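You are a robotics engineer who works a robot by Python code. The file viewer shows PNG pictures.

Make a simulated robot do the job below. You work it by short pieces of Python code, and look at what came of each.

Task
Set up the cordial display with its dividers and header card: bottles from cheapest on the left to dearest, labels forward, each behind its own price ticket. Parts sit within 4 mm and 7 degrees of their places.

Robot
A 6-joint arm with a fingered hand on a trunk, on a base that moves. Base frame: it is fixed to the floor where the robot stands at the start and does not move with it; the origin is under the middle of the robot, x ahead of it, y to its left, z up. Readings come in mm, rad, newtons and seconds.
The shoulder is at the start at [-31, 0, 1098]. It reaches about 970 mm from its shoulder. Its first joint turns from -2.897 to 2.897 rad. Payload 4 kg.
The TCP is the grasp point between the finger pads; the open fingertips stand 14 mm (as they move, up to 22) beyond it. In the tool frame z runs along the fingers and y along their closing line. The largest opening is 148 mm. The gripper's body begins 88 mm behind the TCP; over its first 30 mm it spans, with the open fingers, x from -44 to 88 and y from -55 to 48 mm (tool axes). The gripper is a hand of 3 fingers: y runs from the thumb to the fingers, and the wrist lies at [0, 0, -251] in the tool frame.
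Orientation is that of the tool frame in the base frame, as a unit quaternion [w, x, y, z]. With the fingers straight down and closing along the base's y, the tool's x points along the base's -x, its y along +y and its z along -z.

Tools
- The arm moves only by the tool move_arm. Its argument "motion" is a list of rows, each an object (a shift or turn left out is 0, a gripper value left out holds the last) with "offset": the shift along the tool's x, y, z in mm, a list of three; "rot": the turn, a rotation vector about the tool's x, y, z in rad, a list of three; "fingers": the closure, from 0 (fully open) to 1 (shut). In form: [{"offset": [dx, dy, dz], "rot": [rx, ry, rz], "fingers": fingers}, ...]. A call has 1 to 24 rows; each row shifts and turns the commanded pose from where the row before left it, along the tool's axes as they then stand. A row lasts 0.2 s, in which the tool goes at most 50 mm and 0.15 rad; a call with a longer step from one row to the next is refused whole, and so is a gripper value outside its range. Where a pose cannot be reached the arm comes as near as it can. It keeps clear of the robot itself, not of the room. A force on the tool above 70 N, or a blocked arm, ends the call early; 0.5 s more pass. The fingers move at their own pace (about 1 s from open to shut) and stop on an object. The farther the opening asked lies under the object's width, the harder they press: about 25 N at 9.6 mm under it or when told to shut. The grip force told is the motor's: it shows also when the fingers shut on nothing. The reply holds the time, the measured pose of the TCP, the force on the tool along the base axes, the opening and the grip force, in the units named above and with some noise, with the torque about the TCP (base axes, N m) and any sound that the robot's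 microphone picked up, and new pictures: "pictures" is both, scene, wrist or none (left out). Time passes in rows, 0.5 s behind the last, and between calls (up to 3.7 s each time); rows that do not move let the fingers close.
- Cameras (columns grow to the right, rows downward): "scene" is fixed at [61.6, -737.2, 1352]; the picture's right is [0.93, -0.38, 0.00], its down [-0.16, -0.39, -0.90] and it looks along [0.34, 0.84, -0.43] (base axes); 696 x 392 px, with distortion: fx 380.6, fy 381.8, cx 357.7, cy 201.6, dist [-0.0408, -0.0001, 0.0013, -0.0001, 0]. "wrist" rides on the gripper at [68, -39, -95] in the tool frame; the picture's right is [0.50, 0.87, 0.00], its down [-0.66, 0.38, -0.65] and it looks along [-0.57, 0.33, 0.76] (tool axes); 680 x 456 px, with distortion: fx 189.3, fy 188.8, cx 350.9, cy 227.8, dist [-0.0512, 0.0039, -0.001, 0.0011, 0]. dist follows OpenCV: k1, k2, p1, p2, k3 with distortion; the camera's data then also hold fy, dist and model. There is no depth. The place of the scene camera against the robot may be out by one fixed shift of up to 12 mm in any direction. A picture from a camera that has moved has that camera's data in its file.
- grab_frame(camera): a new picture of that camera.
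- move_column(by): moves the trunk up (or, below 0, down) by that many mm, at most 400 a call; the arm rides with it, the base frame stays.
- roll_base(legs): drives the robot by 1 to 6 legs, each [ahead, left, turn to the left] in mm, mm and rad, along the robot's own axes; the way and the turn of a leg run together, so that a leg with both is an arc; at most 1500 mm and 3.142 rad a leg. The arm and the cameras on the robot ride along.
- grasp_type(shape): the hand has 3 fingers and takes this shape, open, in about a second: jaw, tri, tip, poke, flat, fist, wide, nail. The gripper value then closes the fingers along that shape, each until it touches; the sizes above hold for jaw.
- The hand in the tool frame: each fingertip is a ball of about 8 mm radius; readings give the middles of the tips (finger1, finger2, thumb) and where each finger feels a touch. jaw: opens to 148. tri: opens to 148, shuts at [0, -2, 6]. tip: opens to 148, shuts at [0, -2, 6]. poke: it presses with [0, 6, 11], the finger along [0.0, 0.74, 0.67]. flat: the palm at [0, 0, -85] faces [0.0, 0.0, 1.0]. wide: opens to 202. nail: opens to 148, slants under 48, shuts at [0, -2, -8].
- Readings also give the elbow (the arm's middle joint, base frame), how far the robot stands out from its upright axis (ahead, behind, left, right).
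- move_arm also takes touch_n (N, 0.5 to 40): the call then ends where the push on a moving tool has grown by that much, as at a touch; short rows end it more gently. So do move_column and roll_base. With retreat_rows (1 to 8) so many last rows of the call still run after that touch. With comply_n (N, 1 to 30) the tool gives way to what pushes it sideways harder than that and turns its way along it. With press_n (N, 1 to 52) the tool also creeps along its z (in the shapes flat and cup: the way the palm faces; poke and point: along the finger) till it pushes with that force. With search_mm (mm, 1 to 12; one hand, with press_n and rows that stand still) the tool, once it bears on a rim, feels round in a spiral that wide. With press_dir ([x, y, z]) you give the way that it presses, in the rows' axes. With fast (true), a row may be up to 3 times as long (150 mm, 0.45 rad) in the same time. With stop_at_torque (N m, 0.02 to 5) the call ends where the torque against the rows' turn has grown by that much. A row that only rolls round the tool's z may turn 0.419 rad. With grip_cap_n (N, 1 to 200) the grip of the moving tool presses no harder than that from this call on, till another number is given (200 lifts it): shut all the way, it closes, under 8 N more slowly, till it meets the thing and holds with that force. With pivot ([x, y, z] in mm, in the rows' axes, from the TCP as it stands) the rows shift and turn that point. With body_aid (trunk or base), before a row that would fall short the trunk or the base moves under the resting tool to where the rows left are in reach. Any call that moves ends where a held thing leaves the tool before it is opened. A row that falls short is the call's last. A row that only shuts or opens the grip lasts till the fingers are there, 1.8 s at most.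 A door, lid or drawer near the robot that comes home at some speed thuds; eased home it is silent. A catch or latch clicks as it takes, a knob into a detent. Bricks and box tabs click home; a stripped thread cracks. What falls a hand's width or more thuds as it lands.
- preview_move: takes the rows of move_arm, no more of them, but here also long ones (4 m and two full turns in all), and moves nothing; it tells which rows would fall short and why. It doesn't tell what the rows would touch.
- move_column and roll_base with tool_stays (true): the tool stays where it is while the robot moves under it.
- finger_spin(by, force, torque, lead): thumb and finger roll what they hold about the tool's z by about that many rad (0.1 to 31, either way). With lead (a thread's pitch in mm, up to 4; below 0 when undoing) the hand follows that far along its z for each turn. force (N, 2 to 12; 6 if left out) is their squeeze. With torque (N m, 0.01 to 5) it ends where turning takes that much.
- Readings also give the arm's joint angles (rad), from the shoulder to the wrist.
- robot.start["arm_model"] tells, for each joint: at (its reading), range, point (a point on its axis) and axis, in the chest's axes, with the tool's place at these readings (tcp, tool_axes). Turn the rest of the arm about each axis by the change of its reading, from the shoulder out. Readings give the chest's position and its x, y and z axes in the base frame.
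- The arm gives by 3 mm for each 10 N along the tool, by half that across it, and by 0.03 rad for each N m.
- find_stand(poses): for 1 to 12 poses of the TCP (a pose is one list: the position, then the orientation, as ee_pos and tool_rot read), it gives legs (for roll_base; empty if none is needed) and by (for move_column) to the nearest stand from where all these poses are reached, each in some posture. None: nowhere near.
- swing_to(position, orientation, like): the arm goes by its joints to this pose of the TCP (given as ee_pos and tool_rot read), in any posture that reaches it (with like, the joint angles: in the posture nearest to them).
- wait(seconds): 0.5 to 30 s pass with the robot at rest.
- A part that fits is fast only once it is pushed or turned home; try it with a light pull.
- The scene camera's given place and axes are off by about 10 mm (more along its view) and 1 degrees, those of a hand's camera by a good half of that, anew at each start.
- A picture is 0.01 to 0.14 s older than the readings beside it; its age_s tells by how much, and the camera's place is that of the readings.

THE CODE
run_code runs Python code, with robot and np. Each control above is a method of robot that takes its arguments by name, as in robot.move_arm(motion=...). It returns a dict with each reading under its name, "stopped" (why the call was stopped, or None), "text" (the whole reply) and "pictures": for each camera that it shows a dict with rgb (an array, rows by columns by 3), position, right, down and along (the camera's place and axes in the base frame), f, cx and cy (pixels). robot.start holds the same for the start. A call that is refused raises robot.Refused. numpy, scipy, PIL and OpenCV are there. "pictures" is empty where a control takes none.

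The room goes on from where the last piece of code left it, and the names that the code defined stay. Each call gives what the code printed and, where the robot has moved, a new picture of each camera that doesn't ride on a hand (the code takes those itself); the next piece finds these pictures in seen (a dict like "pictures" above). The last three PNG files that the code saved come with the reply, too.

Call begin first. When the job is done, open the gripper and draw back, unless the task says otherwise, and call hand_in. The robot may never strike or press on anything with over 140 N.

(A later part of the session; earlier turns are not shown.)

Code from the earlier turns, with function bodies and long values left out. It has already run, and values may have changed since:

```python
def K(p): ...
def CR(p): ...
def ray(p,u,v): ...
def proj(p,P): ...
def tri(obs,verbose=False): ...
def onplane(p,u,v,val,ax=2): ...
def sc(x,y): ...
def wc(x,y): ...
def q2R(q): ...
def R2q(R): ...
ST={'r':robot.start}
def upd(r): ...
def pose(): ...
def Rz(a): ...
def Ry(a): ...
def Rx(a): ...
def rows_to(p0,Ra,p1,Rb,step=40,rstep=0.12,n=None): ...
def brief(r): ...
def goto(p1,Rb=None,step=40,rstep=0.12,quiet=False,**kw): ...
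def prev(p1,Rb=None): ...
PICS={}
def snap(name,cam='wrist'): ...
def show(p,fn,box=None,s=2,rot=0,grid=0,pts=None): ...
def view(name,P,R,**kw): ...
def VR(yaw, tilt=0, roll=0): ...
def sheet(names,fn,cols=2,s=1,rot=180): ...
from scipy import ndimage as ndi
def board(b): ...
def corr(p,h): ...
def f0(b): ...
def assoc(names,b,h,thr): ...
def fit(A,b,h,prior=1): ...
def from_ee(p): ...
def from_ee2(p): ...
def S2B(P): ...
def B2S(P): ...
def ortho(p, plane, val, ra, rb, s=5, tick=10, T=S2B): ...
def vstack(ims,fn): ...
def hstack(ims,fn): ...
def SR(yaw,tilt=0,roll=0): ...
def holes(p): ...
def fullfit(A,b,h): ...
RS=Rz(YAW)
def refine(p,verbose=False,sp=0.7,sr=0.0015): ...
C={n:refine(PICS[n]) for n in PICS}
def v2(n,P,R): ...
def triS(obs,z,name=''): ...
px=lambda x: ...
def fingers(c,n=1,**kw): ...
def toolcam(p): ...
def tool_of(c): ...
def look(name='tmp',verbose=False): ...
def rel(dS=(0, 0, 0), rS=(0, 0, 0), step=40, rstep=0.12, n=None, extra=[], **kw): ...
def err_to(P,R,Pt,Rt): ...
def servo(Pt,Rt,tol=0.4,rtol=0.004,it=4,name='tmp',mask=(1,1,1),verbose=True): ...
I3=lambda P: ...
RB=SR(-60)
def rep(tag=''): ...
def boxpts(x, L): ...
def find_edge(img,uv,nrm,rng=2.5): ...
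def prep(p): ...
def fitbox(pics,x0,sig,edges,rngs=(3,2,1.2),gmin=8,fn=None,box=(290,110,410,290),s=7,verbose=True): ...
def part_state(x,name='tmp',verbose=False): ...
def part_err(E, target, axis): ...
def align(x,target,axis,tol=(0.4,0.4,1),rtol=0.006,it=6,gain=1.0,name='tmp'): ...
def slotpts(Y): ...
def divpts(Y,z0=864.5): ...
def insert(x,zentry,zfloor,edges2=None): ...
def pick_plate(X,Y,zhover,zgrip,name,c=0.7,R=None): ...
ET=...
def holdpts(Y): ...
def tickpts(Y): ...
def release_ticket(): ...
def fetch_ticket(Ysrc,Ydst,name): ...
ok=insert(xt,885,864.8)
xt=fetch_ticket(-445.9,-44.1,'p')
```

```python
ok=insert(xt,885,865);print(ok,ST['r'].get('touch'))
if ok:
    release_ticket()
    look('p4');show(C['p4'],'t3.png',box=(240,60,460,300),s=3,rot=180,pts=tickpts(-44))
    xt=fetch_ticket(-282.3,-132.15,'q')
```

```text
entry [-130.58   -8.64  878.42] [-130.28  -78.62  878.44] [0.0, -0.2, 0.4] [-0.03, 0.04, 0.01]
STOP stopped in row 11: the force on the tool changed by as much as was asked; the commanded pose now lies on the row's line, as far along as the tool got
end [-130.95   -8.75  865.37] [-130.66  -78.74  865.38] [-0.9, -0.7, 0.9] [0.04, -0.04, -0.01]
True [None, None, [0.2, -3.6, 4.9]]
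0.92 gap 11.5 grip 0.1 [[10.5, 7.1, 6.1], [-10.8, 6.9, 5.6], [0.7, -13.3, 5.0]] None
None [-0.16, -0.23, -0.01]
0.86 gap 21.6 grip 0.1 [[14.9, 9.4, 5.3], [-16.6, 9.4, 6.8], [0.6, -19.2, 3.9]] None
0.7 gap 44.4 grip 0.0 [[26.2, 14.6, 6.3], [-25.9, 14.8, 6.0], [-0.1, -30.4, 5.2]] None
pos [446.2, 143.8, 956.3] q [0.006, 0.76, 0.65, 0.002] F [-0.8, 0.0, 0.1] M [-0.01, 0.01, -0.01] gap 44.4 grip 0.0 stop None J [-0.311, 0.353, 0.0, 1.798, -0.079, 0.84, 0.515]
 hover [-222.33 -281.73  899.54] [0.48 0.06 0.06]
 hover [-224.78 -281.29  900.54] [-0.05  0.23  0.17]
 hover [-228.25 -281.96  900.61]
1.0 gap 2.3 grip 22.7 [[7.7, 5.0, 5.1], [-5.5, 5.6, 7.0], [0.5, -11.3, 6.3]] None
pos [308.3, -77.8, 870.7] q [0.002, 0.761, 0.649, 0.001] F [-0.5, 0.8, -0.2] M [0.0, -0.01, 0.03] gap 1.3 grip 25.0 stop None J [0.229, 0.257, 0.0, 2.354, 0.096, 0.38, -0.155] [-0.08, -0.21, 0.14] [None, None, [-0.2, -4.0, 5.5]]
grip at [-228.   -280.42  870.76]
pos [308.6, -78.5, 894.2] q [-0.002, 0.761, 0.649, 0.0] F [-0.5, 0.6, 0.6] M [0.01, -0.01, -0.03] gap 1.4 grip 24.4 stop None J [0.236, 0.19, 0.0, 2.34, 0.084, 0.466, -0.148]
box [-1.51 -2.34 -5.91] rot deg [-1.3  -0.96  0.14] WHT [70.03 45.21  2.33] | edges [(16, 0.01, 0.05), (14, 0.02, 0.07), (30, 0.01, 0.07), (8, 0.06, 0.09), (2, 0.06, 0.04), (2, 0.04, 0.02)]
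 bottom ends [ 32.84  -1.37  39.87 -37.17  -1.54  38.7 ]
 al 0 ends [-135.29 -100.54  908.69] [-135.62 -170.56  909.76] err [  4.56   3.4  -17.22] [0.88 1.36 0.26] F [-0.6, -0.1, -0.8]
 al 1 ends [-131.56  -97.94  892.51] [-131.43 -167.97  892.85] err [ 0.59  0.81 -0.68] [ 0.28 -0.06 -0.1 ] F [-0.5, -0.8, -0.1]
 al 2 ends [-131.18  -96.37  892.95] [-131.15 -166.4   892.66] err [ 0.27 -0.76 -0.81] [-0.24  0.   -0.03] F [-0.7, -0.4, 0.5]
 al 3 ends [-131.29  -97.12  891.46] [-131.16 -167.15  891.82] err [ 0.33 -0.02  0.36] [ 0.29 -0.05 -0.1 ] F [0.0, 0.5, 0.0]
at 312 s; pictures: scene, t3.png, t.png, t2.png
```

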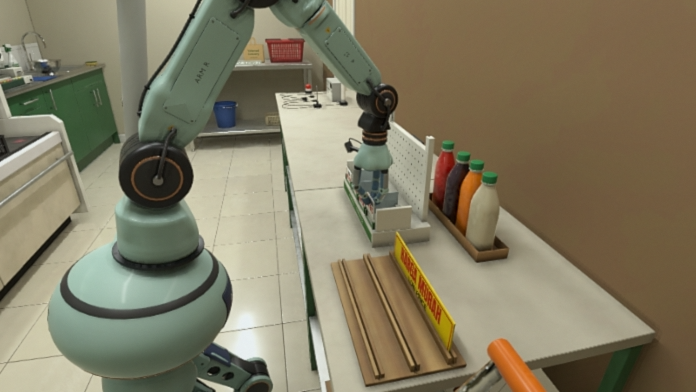

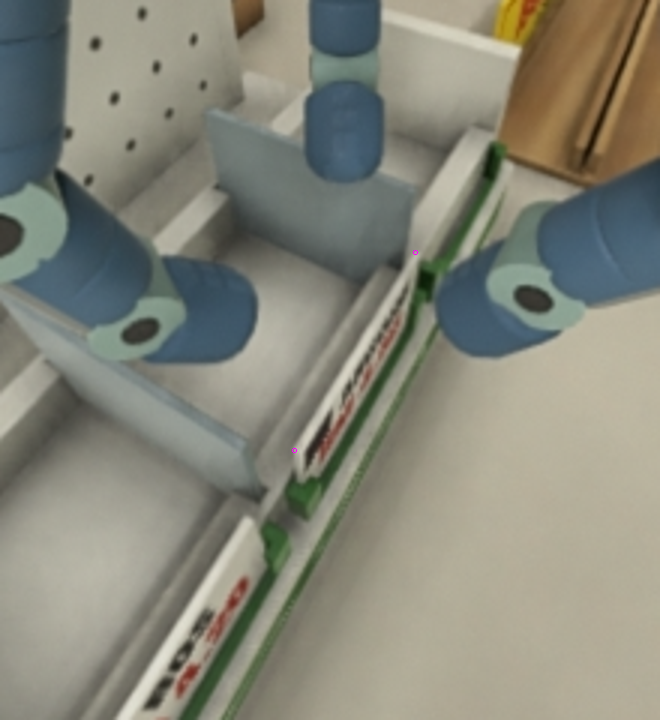

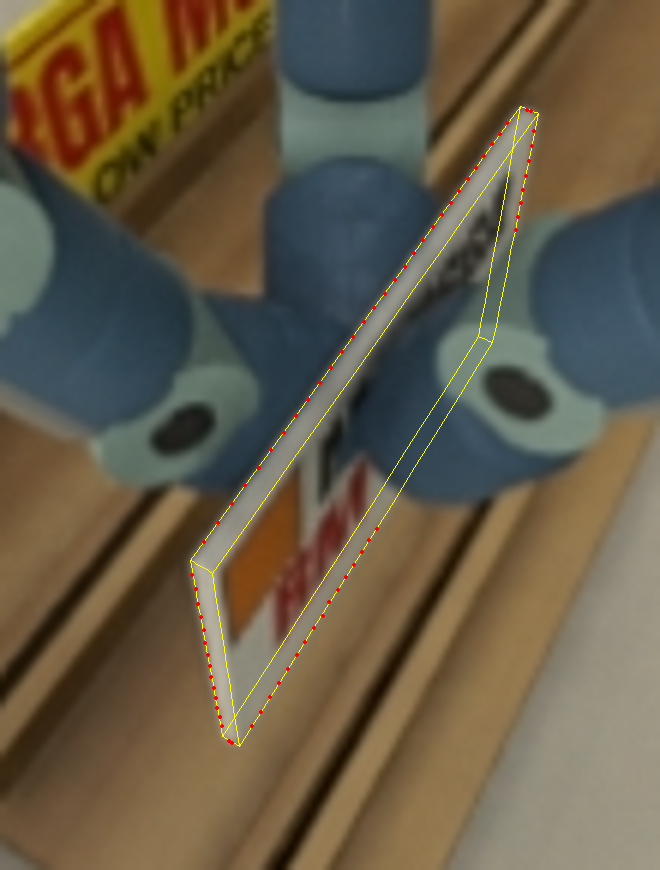

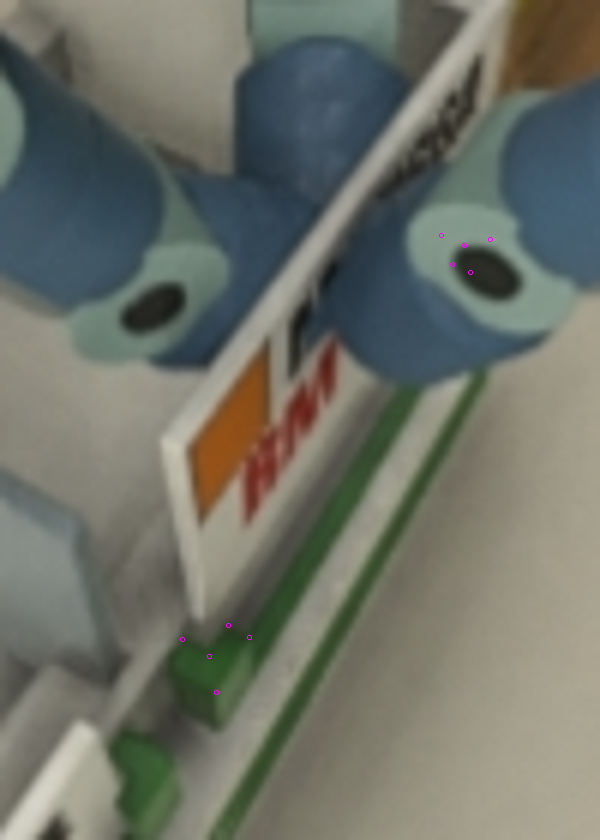

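```python
ok=insert(xt,885,865.2);print(ok,ST['r'].get('touch'))
if ok:
    release_ticket()
    goto(S2B([-200,-132,985]),RB,quiet=True)
    fingers(0.0)
    v2('r1',[-215,-70,935],SR(0,15))
    v2('r2',[-215,70,935],SR(0,15))
    vstack([ortho(C[n],'x',-132,(190,-190),(855,935),s=4) for n in ['r1','r2']],'t.png')
```

```text
STOP stopped in row 7: the force on the tool changed by as much as was asked; the commanded pose now lies on the row's line, as far along as the tool got
entry [-131.55  -97.46  881.8 ] [-131.36 -167.49  882.11] [0.3, -0.3, -0.8] [0.04, -0.02, 0.03]
False [None, None, [-0.6, -3.2, 4.3]]
at 314 s; pictures: scene
```

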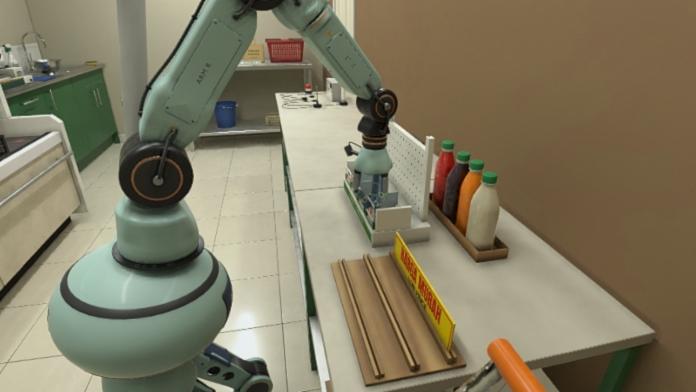

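```python
x_=fitbox(PICS['tmp'],xt,[3,3,2,.03,.03,.03,.05,.05,.05],ET[:4],fn='t.png',box=(295,135,405,280),s=7)
P,R=tool_of(C['tmp']);print(B2S(boxpts(x_,[[1,0,1],[-1,0,1],[0,0,0]])@R.T+P))
show(C['tmp'],'t2.png',box=(300,120,400,260),s=7,rot=180,pts=holdpts(-132.15))
```

```text
box [-0.79 -3.16 -8.5 ] rot deg [-1.88 -1.43  0.21] WHT [70.03 45.21  2.34] | edges [(16, -0.01, 0.12), (14, 0.0, 0.08), (30, 0.01, 0.13), (8, -0.01, 0.11)]
 bottom ends [ 33.29  -1.82  37.55 -36.71  -2.1   35.8 ]
[[-131.95  -97.04  884.14]
 [-131.85 -167.07  885.02]
 [-132.33 -131.49  929.78]]
at 314 s; pictures: t.png, t2.png
```

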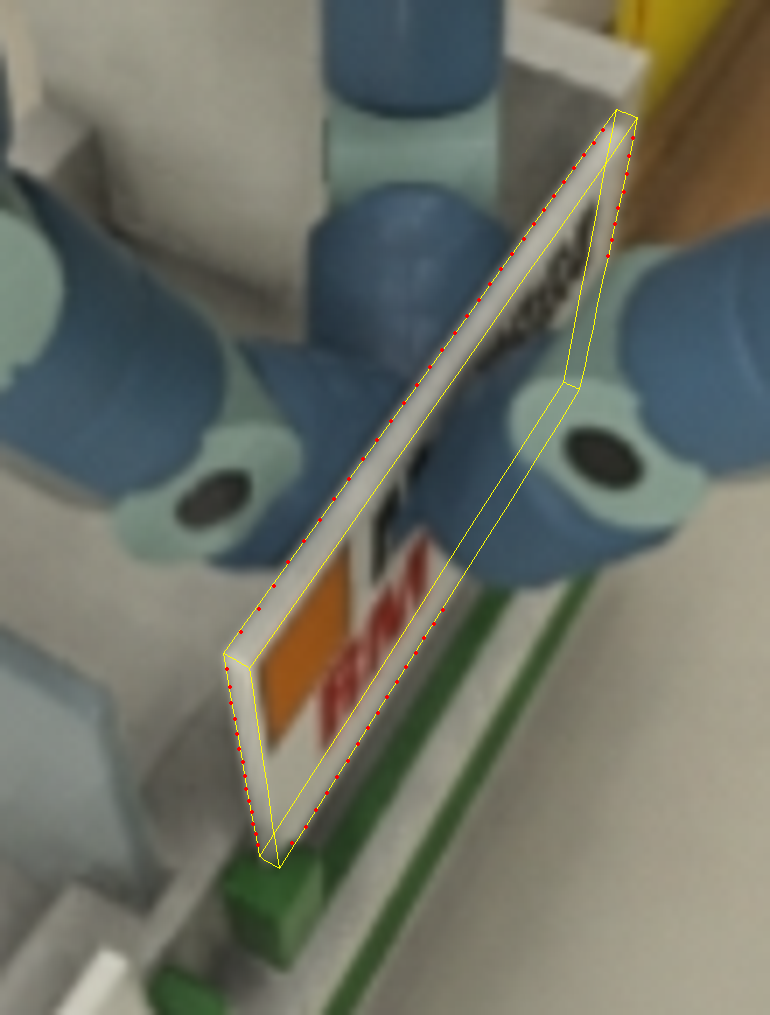

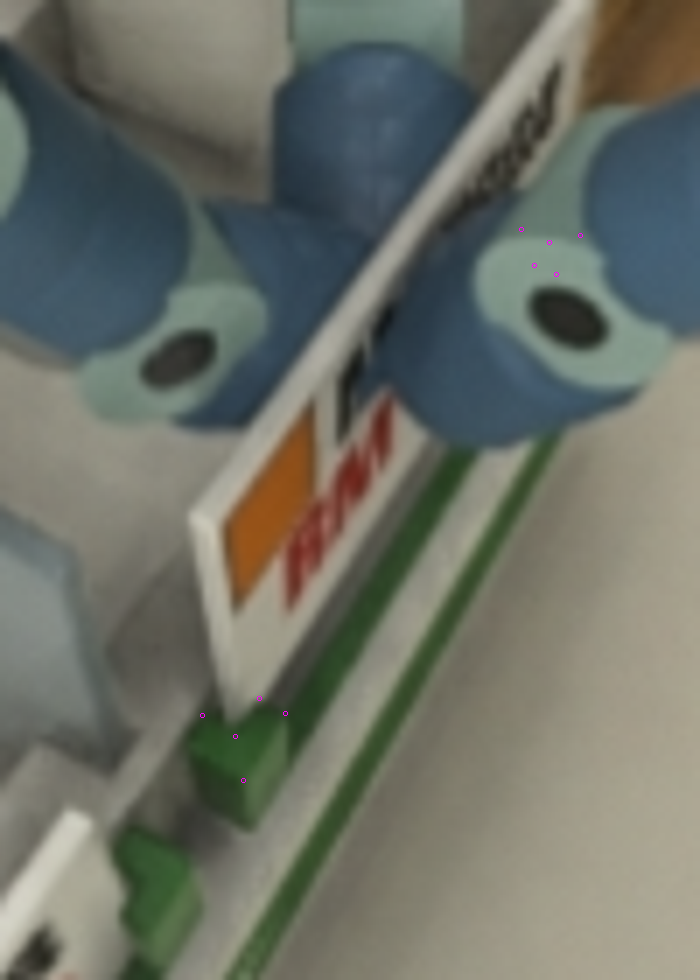

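```python
rel((0.5,0,6),step=3)
look('tmp')
xt=fitbox(PICS['tmp'],x_,[3,3,2,.03,.03,.03,.05,.05,.05],ET[:4])
E=align(xt,[-130.6,-132.15,890.5],[0,1,0],gain=0.5,tol=(0.4,0.7,1.2))
if abs(E[:2,0].mean()+130.6)<0.5:
    ok=insert(xt,885,865.2);print(ok,ST['r'].get('touch'))
    x_=fitbox(PICS['tmp'],xt,[3,3,2,.03,.03,.03,.05,.05,.05],ET[1:4],fn='t.png',box=(295,135,405,280),s=6)
    P,R=tool_of(C['tmp']);print(B2S(boxpts(x_,[[1,0,1],[-1,0,1],[0,0,0]])@R.T+P))
```

```text
box [ -0.39  -3.71 -10.11] rot deg [-1.88 -1.81  0.88] WHT [70.03 45.21  2.34] | edges [(16, -0.02, 0.05), (14, -0.04, 0.08), (30, 0.01, 0.22), (8, -0.01, 0.18)]
 bottom ends [ 33.48  -2.01  36.16 -36.51  -3.12  33.96]
 al 0 ends [-131.13  -96.77  892.17] [-131.95 -166.78  893.5 ] err [ 0.94 -0.38 -2.33] [1.09 0.5  0.67] F [-0.4, 0.2, -0.9]
 al 1 ends [-131.52  -95.92  891.78] [-131.72 -165.94  891.67] err [ 1.02 -1.22 -1.23] [-0.1  -0.3   0.16] F [0.0, -0.2, -0.4]
 al 2 ends [-130.84  -97.27  890.24] [-130.99 -167.3   890.25] err [0.32 0.14 0.26] [0.01 0.26 0.13] F [0.0, 0.3, 0.6]
STOP stopped in row 4: the force on the tool changed by as much as was asked; the commanded pose now lies on the row's line, as far along as the tool got
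entry [-131.    -96.76  887.26] [-131.13 -166.79  887.28] [0.1, 0.9, 0.9] [-0.05, 0.02, -0.01]
False [None, None, [-0.2, -3.3, 5.1]]
box [  0.73  -4.88 -13.5 ] rot deg [-2.01 -2.32  1.03] WHT [70.03 45.21  2.34] | edges [(14, -0.02, 0.11), (30, 0.01, 0.38), (8, 0.02, 0.16)]
 bottom ends [ 34.42  -3.13  33.07 -35.54  -4.43  30.26]
[[-132.03  -95.94  890.41]
 [-132.34 -165.96  891.04]
 [-132.45 -130.54  935.93]]
at 318 s; pictures: scene, t.png
```

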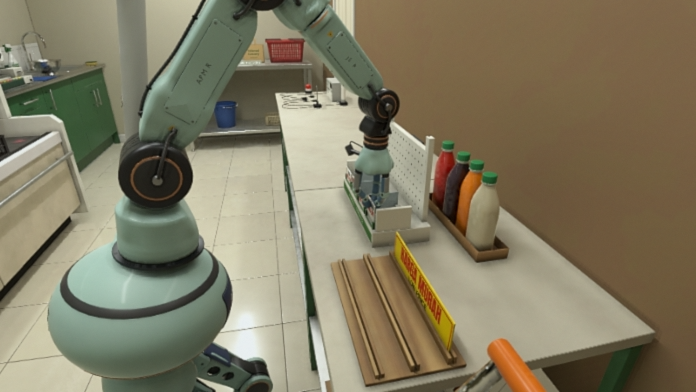

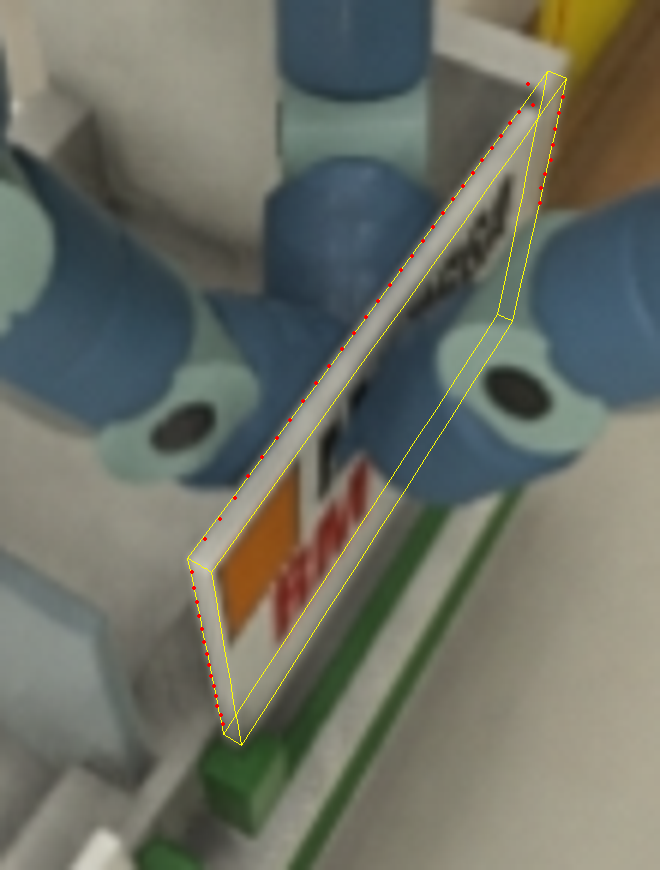

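```python
xt=fitbox(PICS['q2'],[0,-2.8,-4.5,0,0,0,70,45.25,2.32],[3,3,1,.02,.005,.02,.2,.3,.1],ET)
P,R=tool_of(C['tmp']);print(B2S(boxpts(xt,[[1,0,1],[-1,0,1],[0,0,0]])@R.T+P))
refine(PICS['tmp'],True)
x_=fitbox(PICS['tmp'],xt,[.5,.5,.3,.01,.005,.01,.05,.05,.05],ET[:2]+[((1,1,0),(-1,1,0),0.03,0.7,24)],rngs=(1.2,1),fn='t.png',box=(295,135,405,280),s=7)
vstack([ortho(C[n],'z',885,(-75,-185),(-145,-115),s=10,tick=5) for n in ['e7','e5','k3','p4','d3']],'t2.png')
```

```text
box [-1.51 -2.34 -5.91] rot deg [-1.3  -0.96  0.14] WHT [70.03 45.21  2.33] | edges [(16, 0.01, 0.05), (14, 0.02, 0.07), (30, 0.01, 0.07), (8, 0.06, 0.09), (2, 0.06, 0.04), (2, 0.04, 0.02)]
 bottom ends [ 32.84  -1.37  39.87 -37.17  -1.54  38.7 ]
[[-130.45  -97.27  883.51]
 [-129.69 -167.29  882.48]
 [-129.77 -132.95  928.2 ]]
board 25 [-0.11 -0.39 -0.93] [-0.02 -0.01 -0.07] rms 0.169
box [-1.41 -2.3  -5.93] rot deg [-0.38 -0.85  0.33] WHT [70.03 45.21  2.34] | edges [(16, -0.01, 0.13), (14, -0.01, 0.11), (24, 0.01, 0.15)]
 bottom ends [ 33.01  -1.84  39.79 -37.01  -2.25  38.75]
at 318 s; pictures: t.png, t2.png
```

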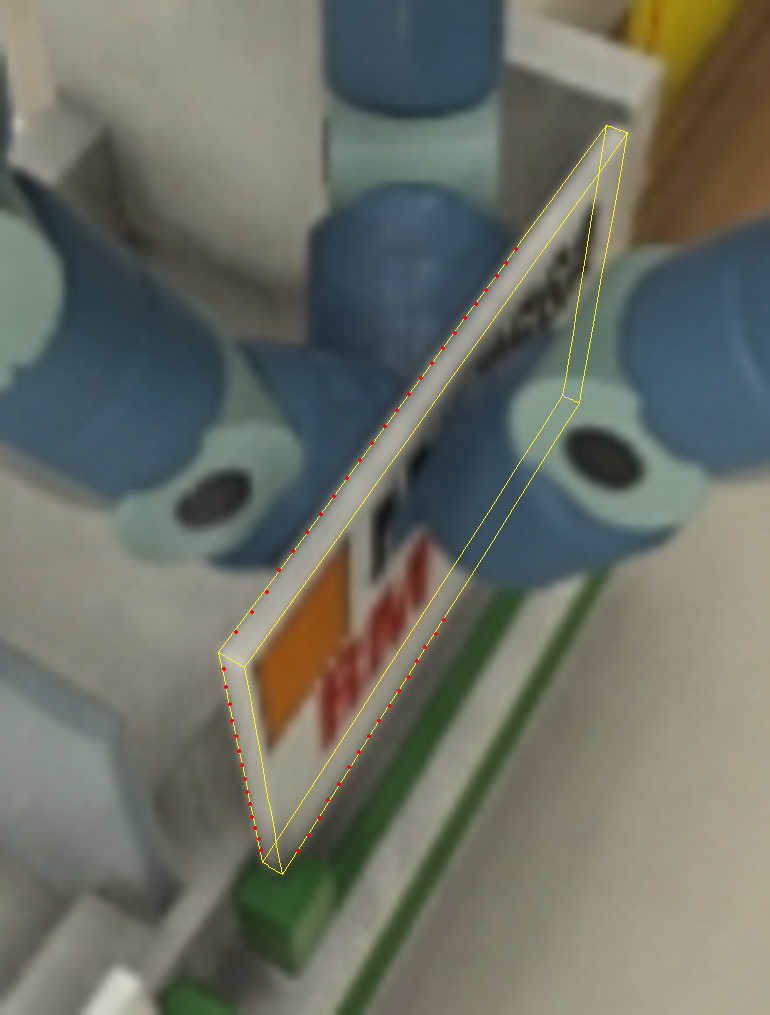

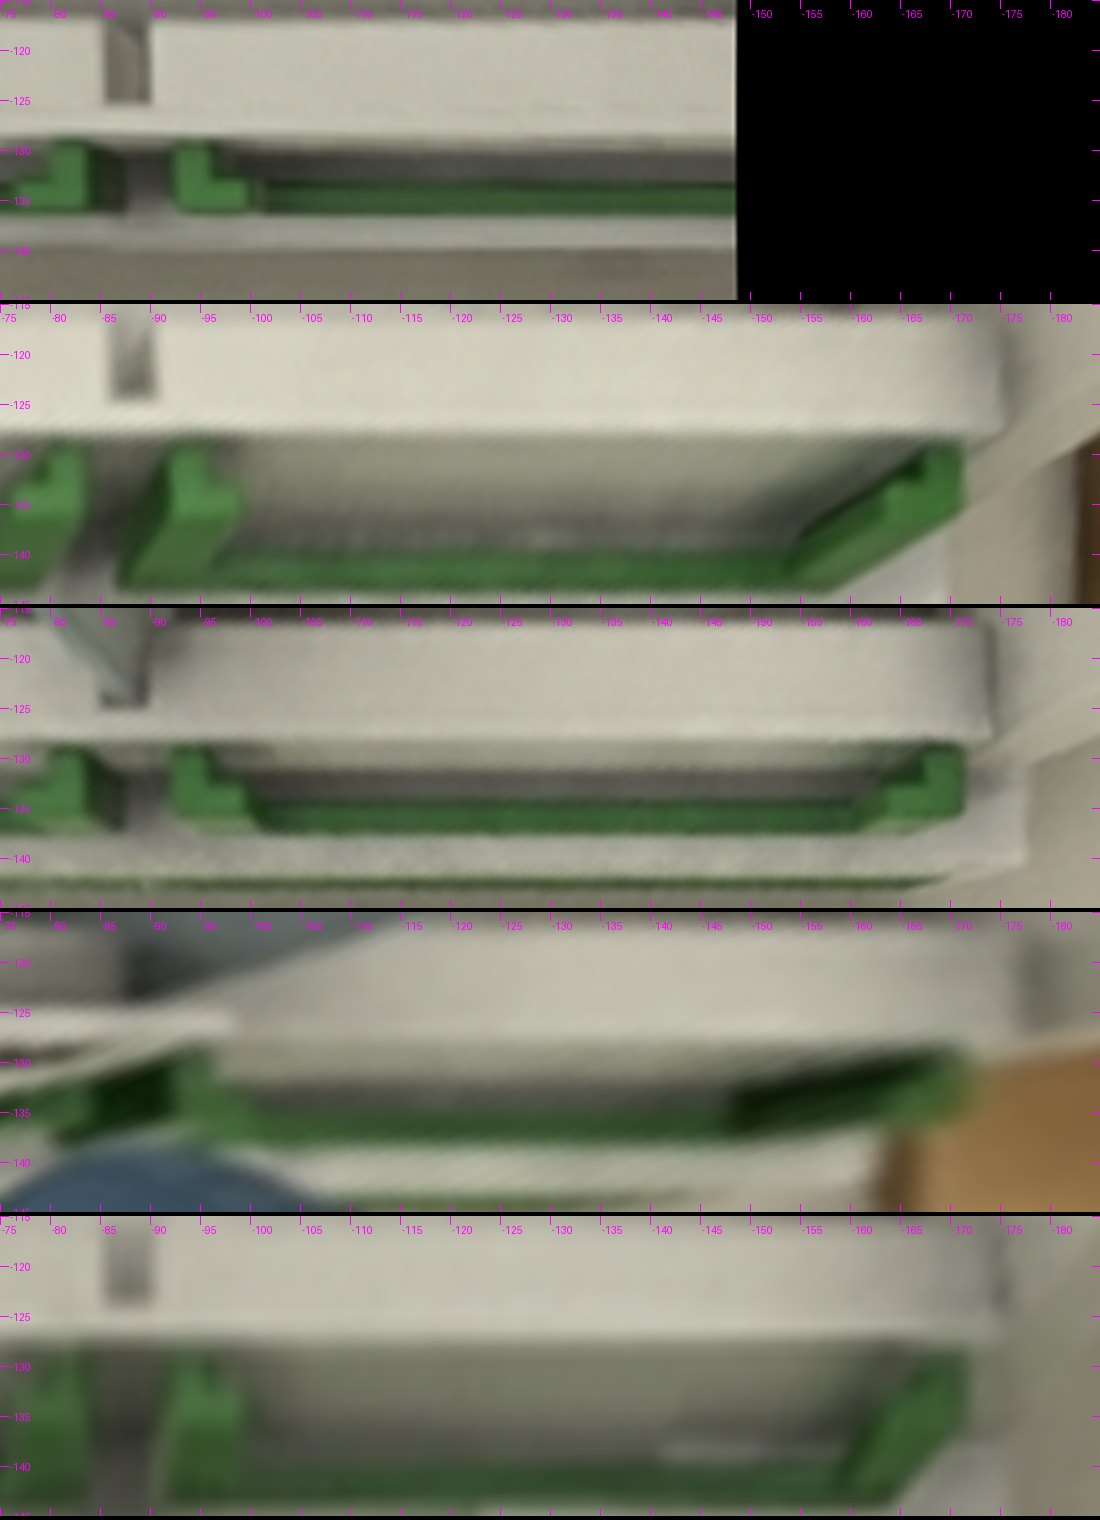

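```python
rel((0,0,6),step=3)
look('tmp')
ET2=ET[:2]+[((1,1,0),(-1,1,0),0.03,0.7,24)]
xt=fitbox(PICS['tmp'],xt,[.3,.5,.2,.02,.003,.01,.05,.05,.05],ET2,rngs=(1.2,1))
E=align(xt,[-130.9,-131.3,890.5],[0,1,0],gain=0.5,tol=(0.45,0.45,1.2),it=8)
if abs(E[:2,0].mean()+130.9)<0.55 and abs(E[:2,1].mean()+131.3)<0.6:
    ok=insert(xt,884,865.2);print(ok,ST['r'].get('touch'))
show(C['tmp'],'t.png',box=(280,120,420,280),s=6,rot=180)
```

```text
box [-1.69 -2.26 -5.94] rot deg [-1.06 -0.95  0.6 ] WHT [70.03 45.21  2.33] | edges [(16, 0.02, 0.08), (14, -0.02, 0.08), (24, 0.02, 0.16)]
 bottom ends [ 32.66  -1.16  39.83 -37.35  -1.91  38.68]
 al 0 ends [-129.46  -98.64  889.63] [-129.31 -168.66  888.59] err [-1.52  2.35  1.39] [-0.85 -0.57 -0.12] F [0.4, 0.8, -1.2]
 al 1 ends [-131.38  -96.3   889.37] [-131.24 -166.33  889.06] err [0.41 0.01 1.28] [-0.25 -0.22 -0.11] F [0.3, -0.7, 0.1]
 al 2 ends [-131.31  -96.29  890.32] [-131.21 -166.32  890.19] err [0.36 0.   0.24] [-0.11  0.26 -0.08] F [0.4, 0.3, -0.1]
STOP stopped in row 6: the force on the tool changed by as much as was asked; the commanded pose now lies on the row's line, as far along as the tool got
entry [-130.45  -96.59  883.29] [-130.23 -166.61  883.13] [-0.3, -0.2, -1.0] [0.03, -0.02, -0.01]
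False [None, None, [-0.5, -3.4, 5.0]]
at 322 s; pictures: scene, t.png
```

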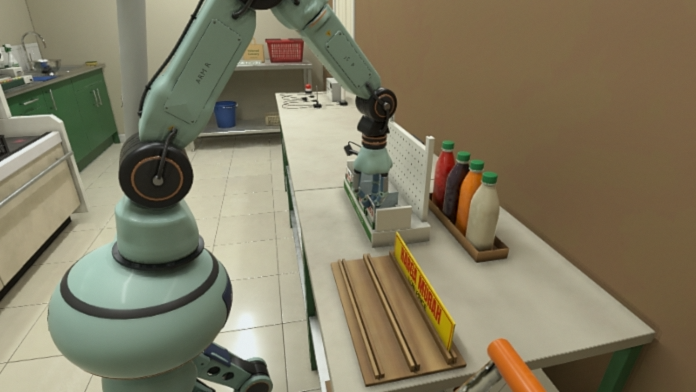

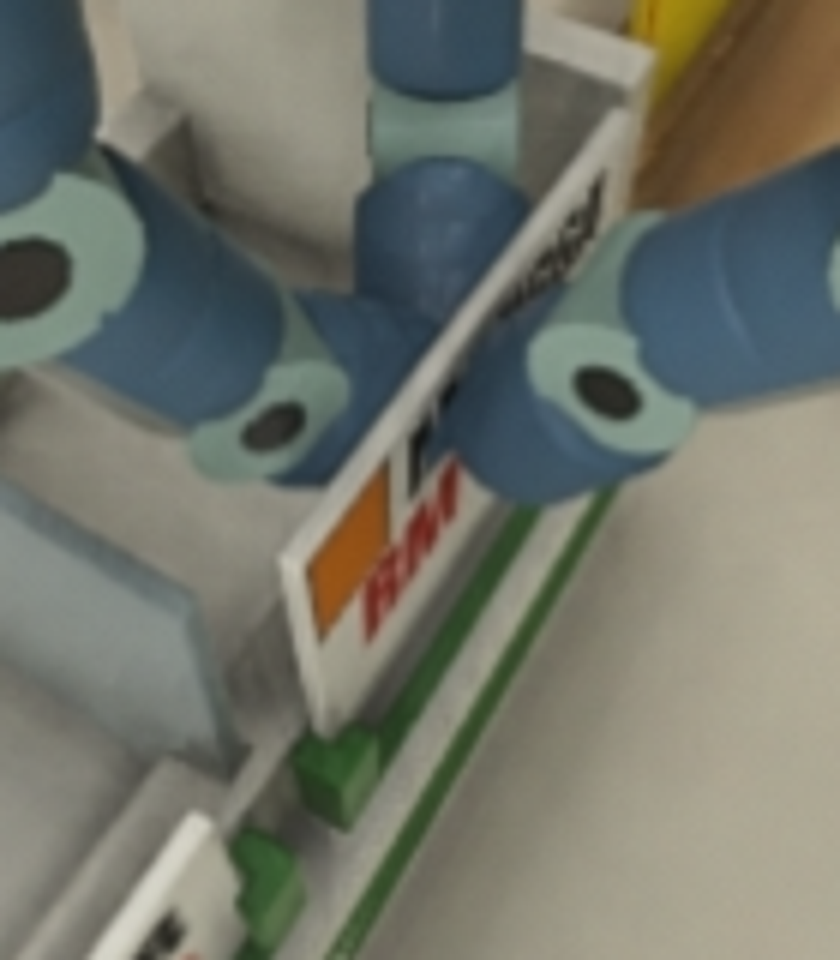

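```python
def meanFM(n=8):
    F=[];M=[]
    for i in range(n):
        r=upd(robot.wait(seconds=0.5));F.append(r.get('mean force',r['force']));M.append(r['moment'])
    return np.mean(F,0)@RS,np.mean(M,0)@RS
np.set_printoptions(precision=3)
print(meanFM())
for i in range(2):
    rel((0,0,-0.9));F,M=meanFM();E,P,R=part_state(xt);print(F,M,E[0],E[1])
    if F[2]>2: break
np.set_printoptions(precision=2)
```

```text
(array([-0.1  , -1.722,  1.234]), array([-0.029,  0.002,  0.007]))
[-0.095 -0.263 -0.076] [-0.014 -0.005  0.006] [-130.272  -96.235  882.262] [-130.107 -166.261  882.125]
[ 0.057 -0.247  0.062] [-0.008  0.001 -0.011] [-130.305  -96.213  881.285] [-130.18  -166.239  881.146]
at 335 s; pictures: scene
```

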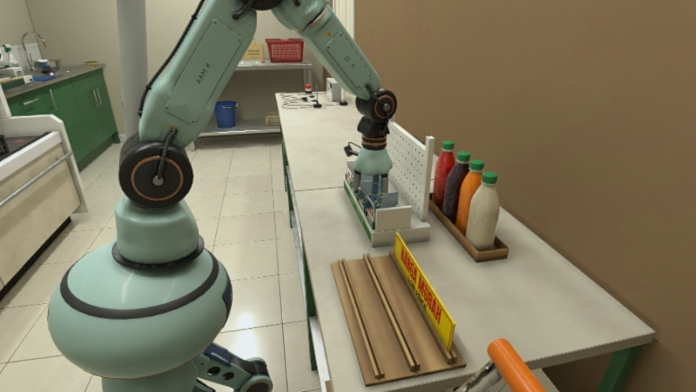

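```python
r=rel((0,0,-20),step=1.2,touch_n=4);print(brief(r),r.get('touch'))
E,P,R=part_state(xt);print(E)
x_=fitbox(PICS['tmp'],xt,[.3,.5,2,.02,.02,.01,.05,.05,.05],[((1,1,0),(1,1,1),0.06,0.5,8),((1,1,0),(-1,1,0),0.03,0.7,24)],rngs=(1.5,1),fn='t.png',box=(295,135,405,280),s=6)
```

```text
STOP stopped in row 15: the force on the tool changed by as much as was asked; the commanded pose now lies on the row's line, as far along as the tool got
pos [430.1, 57.3, 903.9] q [-0.011, 0.757, 0.654, 0.002] F [0.3, -0.4, 0.1] M [0.01, -0.01, 0.0] gap 1.3 grip 24.8 stop stopped in row 15: the force on the tool changed by as much as was asked; the commanded pose now lies on the row's line, as far along as the tool got J [-0.113, 0.374, 0.0, 1.943, 0.007, 0.681, 0.251] [None, None, [0.4, -2.9, 5.5]]
[[-130.73  -96.64  865.7 ]
 [-130.56 -166.66  865.5 ]
 [-130.81 -131.78  910.8 ]]
box [-1.7  -2.27 -5.97] rot deg [-0.73 -0.86  0.9 ] WHT [70.03 45.21  2.33] | edges [(8, -0.0, 0.07), (24, -0.02, 0.07)]
 bottom ends [ 32.71  -1.22  39.76 -37.3   -2.33  38.71]
at 338 s; pictures: scene, t.png
```

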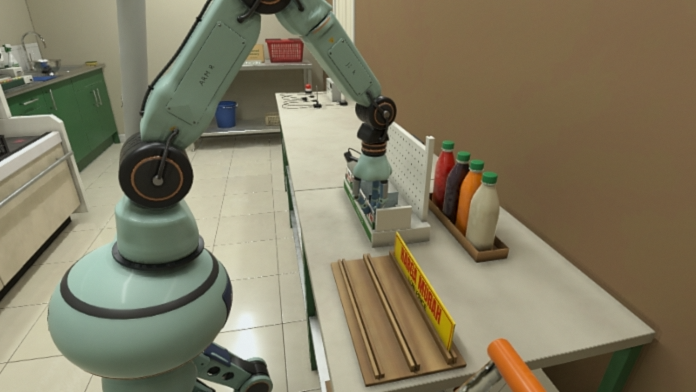

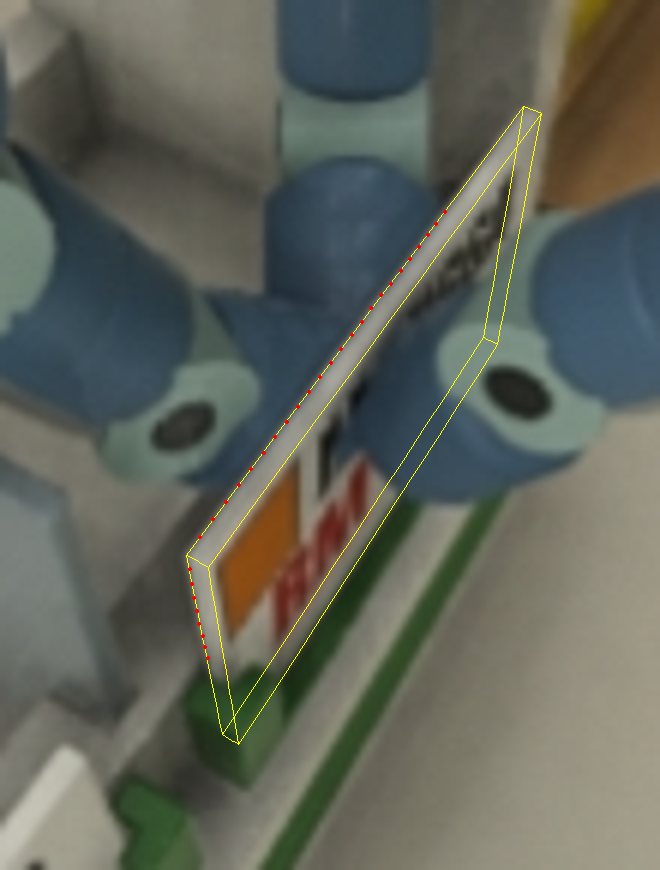

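```python
release_ticket()
goto(S2B([-220,-132,985]),RB,quiet=True)
goto(S2B([-240,-80,985]),SR(0,15),quiet=True)
fingers(0.0)
v2('r1',[-240,-80,945],SR(0,15))
v2('r2',[-240,80,945],SR(0,15))
vstack([ortho(C[n],'x',-132,(190,-190),(855,935),s=4) for n in ['r1','r2']],'t.png')
```

```text
0.92 gap 11.3 grip 0.1 [[11.1, 6.9, 6.1], [-10.6, 6.5, 6.3], [-0.1, -13.4, 5.6]] None
None [-0.34, -0.14, -0.05]
0.86 gap 20.7 grip 0.1 [[16.3, 8.5, 6.0], [-16.1, 8.7, 5.8], [0.2, -17.4, 6.2]] None
0.7 gap 44.7 grip 0.1 [[25.8, 14.7, 6.2], [-26.3, 15.2, 6.8], [-0.1, -29.9, 6.0]] None
pos [429.6, 56.2, 953.6] q [-0.011, 0.757, 0.654, 0.002] F [-0.2, 0.2, -1.4] M [-0.04, 0.01, 0.01] gap 44.7 grip 0.0 stop None J [-0.115, 0.286, 0.0, 1.911, 0.005, 0.799, 0.255]
0.0 gap 146.5 grip 0.1 [[70.8, 41.6, 5.1], [-72.0, 41.2, 6.3], [0.1, -82.3, 6.4]] None
r1 pos [327.5, 121.3, 946.9] q [0.13, 0.333, 0.934, 0.024] F [0.3, 0.4, 0.2] M [0.01, 0.05, 0.01] gap 146.7 grip 0.0 stop None J [-0.445, 0.042, 0.0, 2.395, -0.576, 0.4, 0.063]
r2 pos [353.6, 278.0, 942.0] q [0.127, 0.329, 0.935, 0.025] F [-0.4, -1.2, -0.1] M [0.03, -0.03, 0.01] gap 146.7 grip 0.0 stop None J [-0.757, 0.29, 0.0, 2.047, -0.567, 0.599, 0.307]
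at 352 s; pictures: scene, t.png
```

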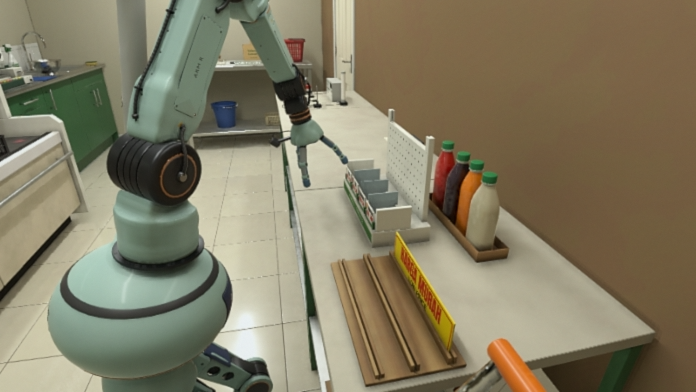

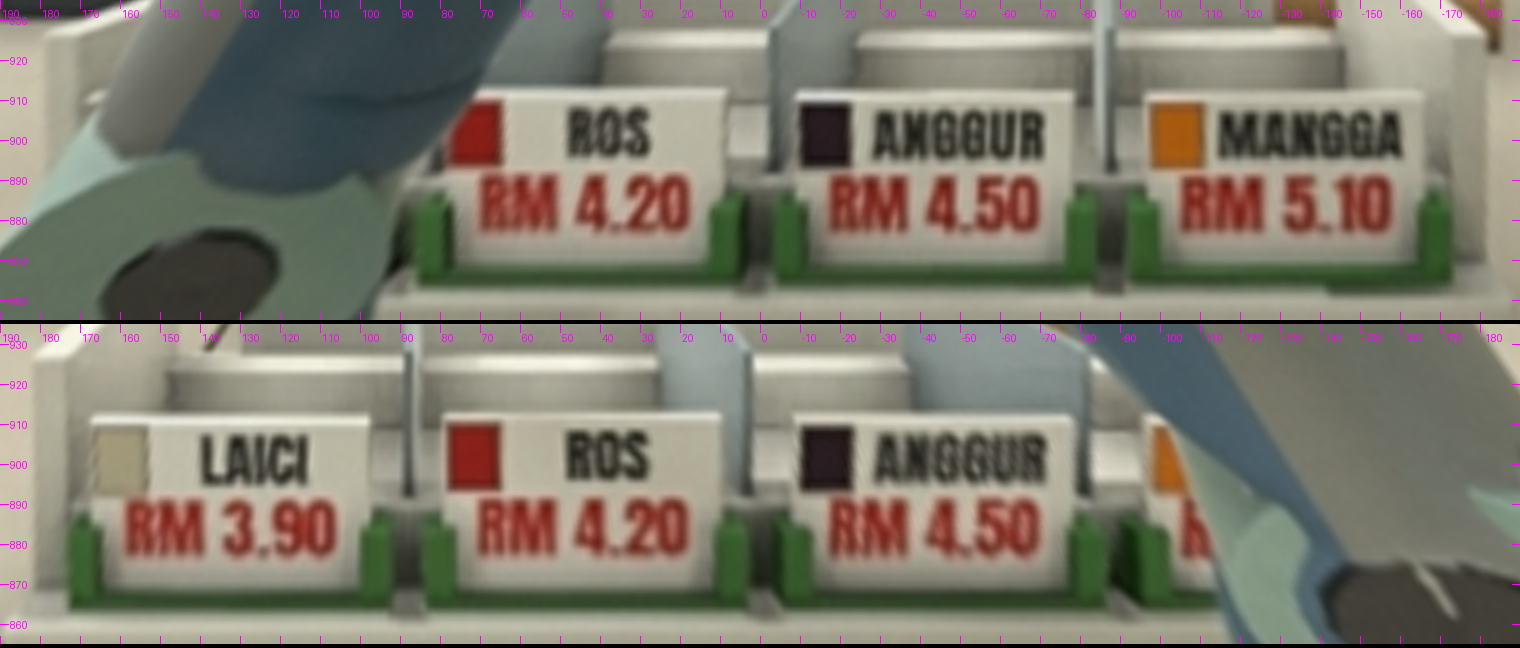

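```python
goto(S2B([-220,0,1060]),SR(0,15),quiet=True)
goto(S2B([-170,-200,1130]),SR(0,15),quiet=True)
for P,R in [([-30,-260,1170],SR(20,20)),([-20,-100,1190],SR(0,25)),([40,-330,1100],SR(70,0,-20)),([60,-380,1050],SR(90,0)),([-20,0,1190],SR(0,25))]:
    prev(S2B(P),R)
```

```text
every row is in reach
fingertips at the last pose, as now bent (base frame): [[458.0, -27.0, 1150.0], [585.0, -75.0, 1193.0], [484.0, -167.0, 1152.0]]
every row is in reach
fingertips at the last pose, as now bent (base frame): [[520.0, 142.0, 1166.0], [619.0, 54.0, 1219.0], [496.0, 2.0, 1168.0]]
every row is in reach
fingertips at the last pose, as now bent (base frame): [[488.0, -175.0, 1071.0], [607.0, -100.0, 1095.0], [604.0, -240.0, 1121.0]]
every row is in reach
fingertips at the last pose, as now bent (base frame): [[499.0, -253.0, 1046.0], [590.0, -142.0, 1045.0], [640.0, -276.0, 1047.0]]
every row is in reach
fingertips at the last pose, as now bent (base frame): [[536.0, 241.0, 1165.0], [636.0, 152.0, 1218.0], [513.0, 101.0, 1167.0]]
at 355 s; pictures: scene
```

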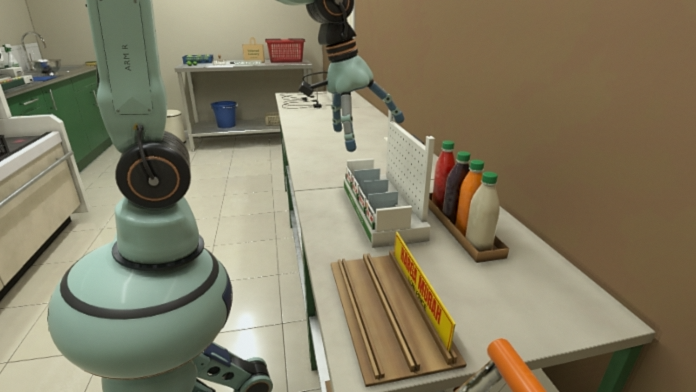

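```python
goto(S2B([-120,-150,1190]),SR(0,20),quiet=True)
v2('s1',[-20,0,1190],SR(0,25))
v2('s2',[-20,-100,1190],SR(0,25))
v2('s3',[-30,-260,1170],SR(20,20))
goto(S2B([0,-350,1150]),SR(50,10),quiet=True)
v2('s4',[60,-390,1060],SR(90,0))
sheet(['s1','s2','s3','s4'],'sh1.png')
```

```text
s1 pos [561.1, 166.3, 1191.1] q [0.213, 0.329, 0.919, 0.039] F [-0.4, -0.3, 0.6] M [-0.03, -0.04, -0.02] gap 146.7 grip 0.0 stop None J [-0.401, 0.23, 0.0, 1.349, -0.323, 1.061, -0.391]
s2 pos [539.2, 67.0, 1190.5] q [0.212, 0.324, 0.921, 0.039] F [0.3, 0.0, -0.4] M [-0.01, 0.04, 0.0] gap 146.7 grip 0.1 stop None J [-0.199, 0.091, 0.0, 1.541, -0.211, 0.953, -0.616]
s3 pos [506.6, -89.0, 1168.6] q [0.165, 0.162, 0.971, 0.059] F [-0.1, 0.1, -0.2] M [0.03, -0.01, 0.03] gap 146.7 grip 0.1 stop None J [0.255, 0.075, 0.0, 1.6, 0.218, 1.004, -1.576]
s4 pos [575.6, -233.2, 1061.7] q [-0.002, -0.429, 0.903, -0.001] F [-0.2, 0.2, -0.5] M [-0.03, -0.02, 0.03] gap 146.7 grip 0.1 stop None J [0.387, 0.691, 0.0, 0.871, 0.054, 1.435, -2.848]
at 365 s; pictures: scene, sh1.png
```

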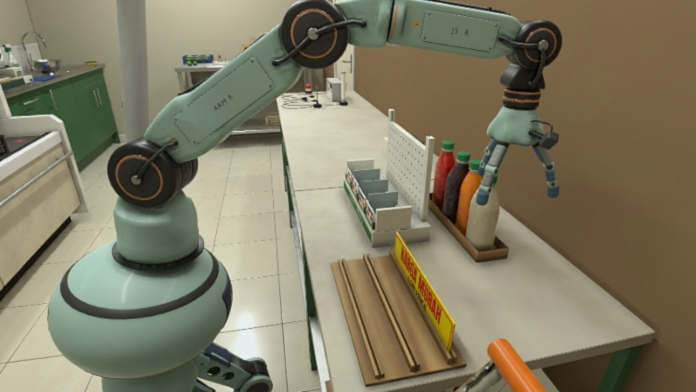

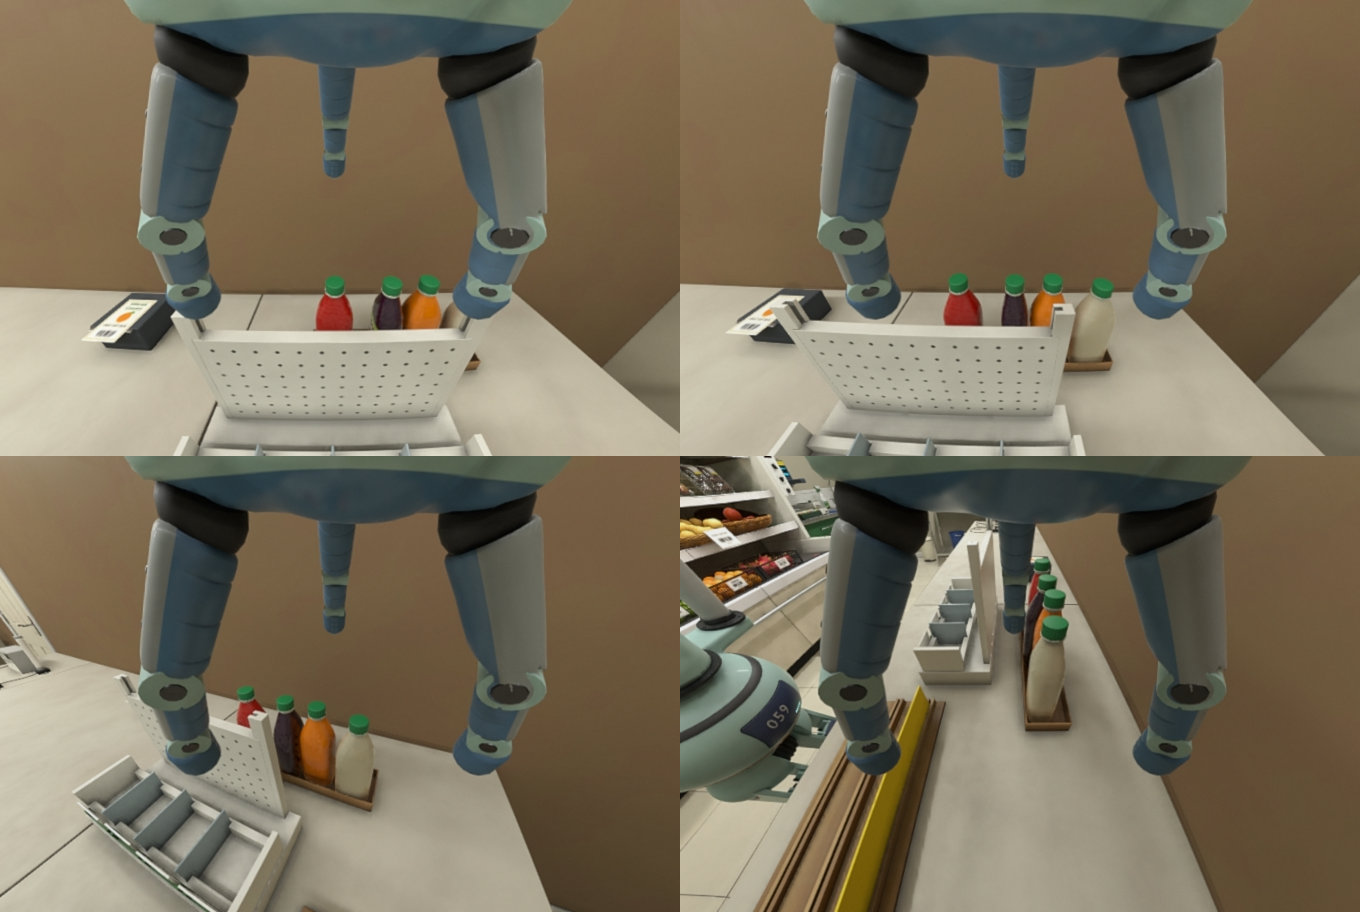

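```python
def greenblobs(p,amin=25):
    im=p['rgb'].astype(float);r,g,b_=im[...,0],im[...,1],im[...,2]
    m=(g>1.7*r)&(g>1.25*b_)&(g>45)
    lab,n=ndi.label(m);out=[]
    for i in range(1,n+1):
        yy,xx=np.where(lab==i)
        if len(xx)>=amin: out.append((xx.mean(),yy.mean(),len(xx)))
    return out
caps0={'red':[112,0,1025],'dark':[112,-105,1025],'orange':[112,-175,1025],'cream':[112,-265,1025]}
CAP={}
for k,P in caps0.items():
    P=S2B(P)
    for thr in (14,5):
        obs=[]
        for n in ['s1','s2','s3','s4','d6','d7','a1','f1','f2','d5','d4']:
            uv=proj(C[n],P)[0];bl=greenblobs(C[n])
            d=[np.hypot(u-uv[0],v-uv[1]) for u,v,a in bl]
            dist=np.linalg.norm(P-C[n]['position'])
            if d and min(d)<thr:
                u,v,a=bl[int(np.argmin(d))]
                if a*(dist/189)**2>650: obs.append((C[n],u,v))
        P=tri(obs)
    print(k,B2S(P),len(obs),[np.round(proj(p,P)[0]-[u,v],1).tolist() for p,u,v in obs]);CAP[k]=B2S(P)
vstack([ortho(C[n],'x',112,(60,-330),(820,1060),s=2.5,tick=20) for n in ['s3','f2']],'t.png')
hstack([ortho(C['s4'],'y',-265,(50,180),(810,1060),s=5,tick=10)],'t2.png')
show(C['s1'],'t3.png',box=(215,110,380,195),s=8,rot=180)
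```

```text
red [ 129.39   -6.02 1019.03] 5 [[0.0, 0.1], [0.0, 0.2], [0.1, 0.0], [-0.0, -0.1], [-0.1, -0.1]]
dark [ 127.86 -105.13 1018.66] 5 [[0.1, 0.3], [-0.0, 0.2], [0.1, -0.0], [-0.0, -0.2], [-0.1, -0.1]]
orange [ 130.41 -172.28 1017.81] 10 [[0.1, 0.1], [-0.2, -0.1], [-0.2, -0.2], [-0.6, 1.3], [-0.0, -0.2], [-0.4, -0.3], [-0.7, -0.3], [1.7, 0.7], [0.0, -0.4], [-0.1, -0.3]]
cream [ 117.06 -254.55 1018.18] 8 [[0.2, 0.4], [-0.1, -0.2], [-0.1, 1.3], [-0.1, -0.2], [0.1, -0.1], [-0.2, -0.3], [-0.2, -0.0], [-0.2, -0.2]]
at 365 s; pictures: t.png, t2.png, t3.png
```

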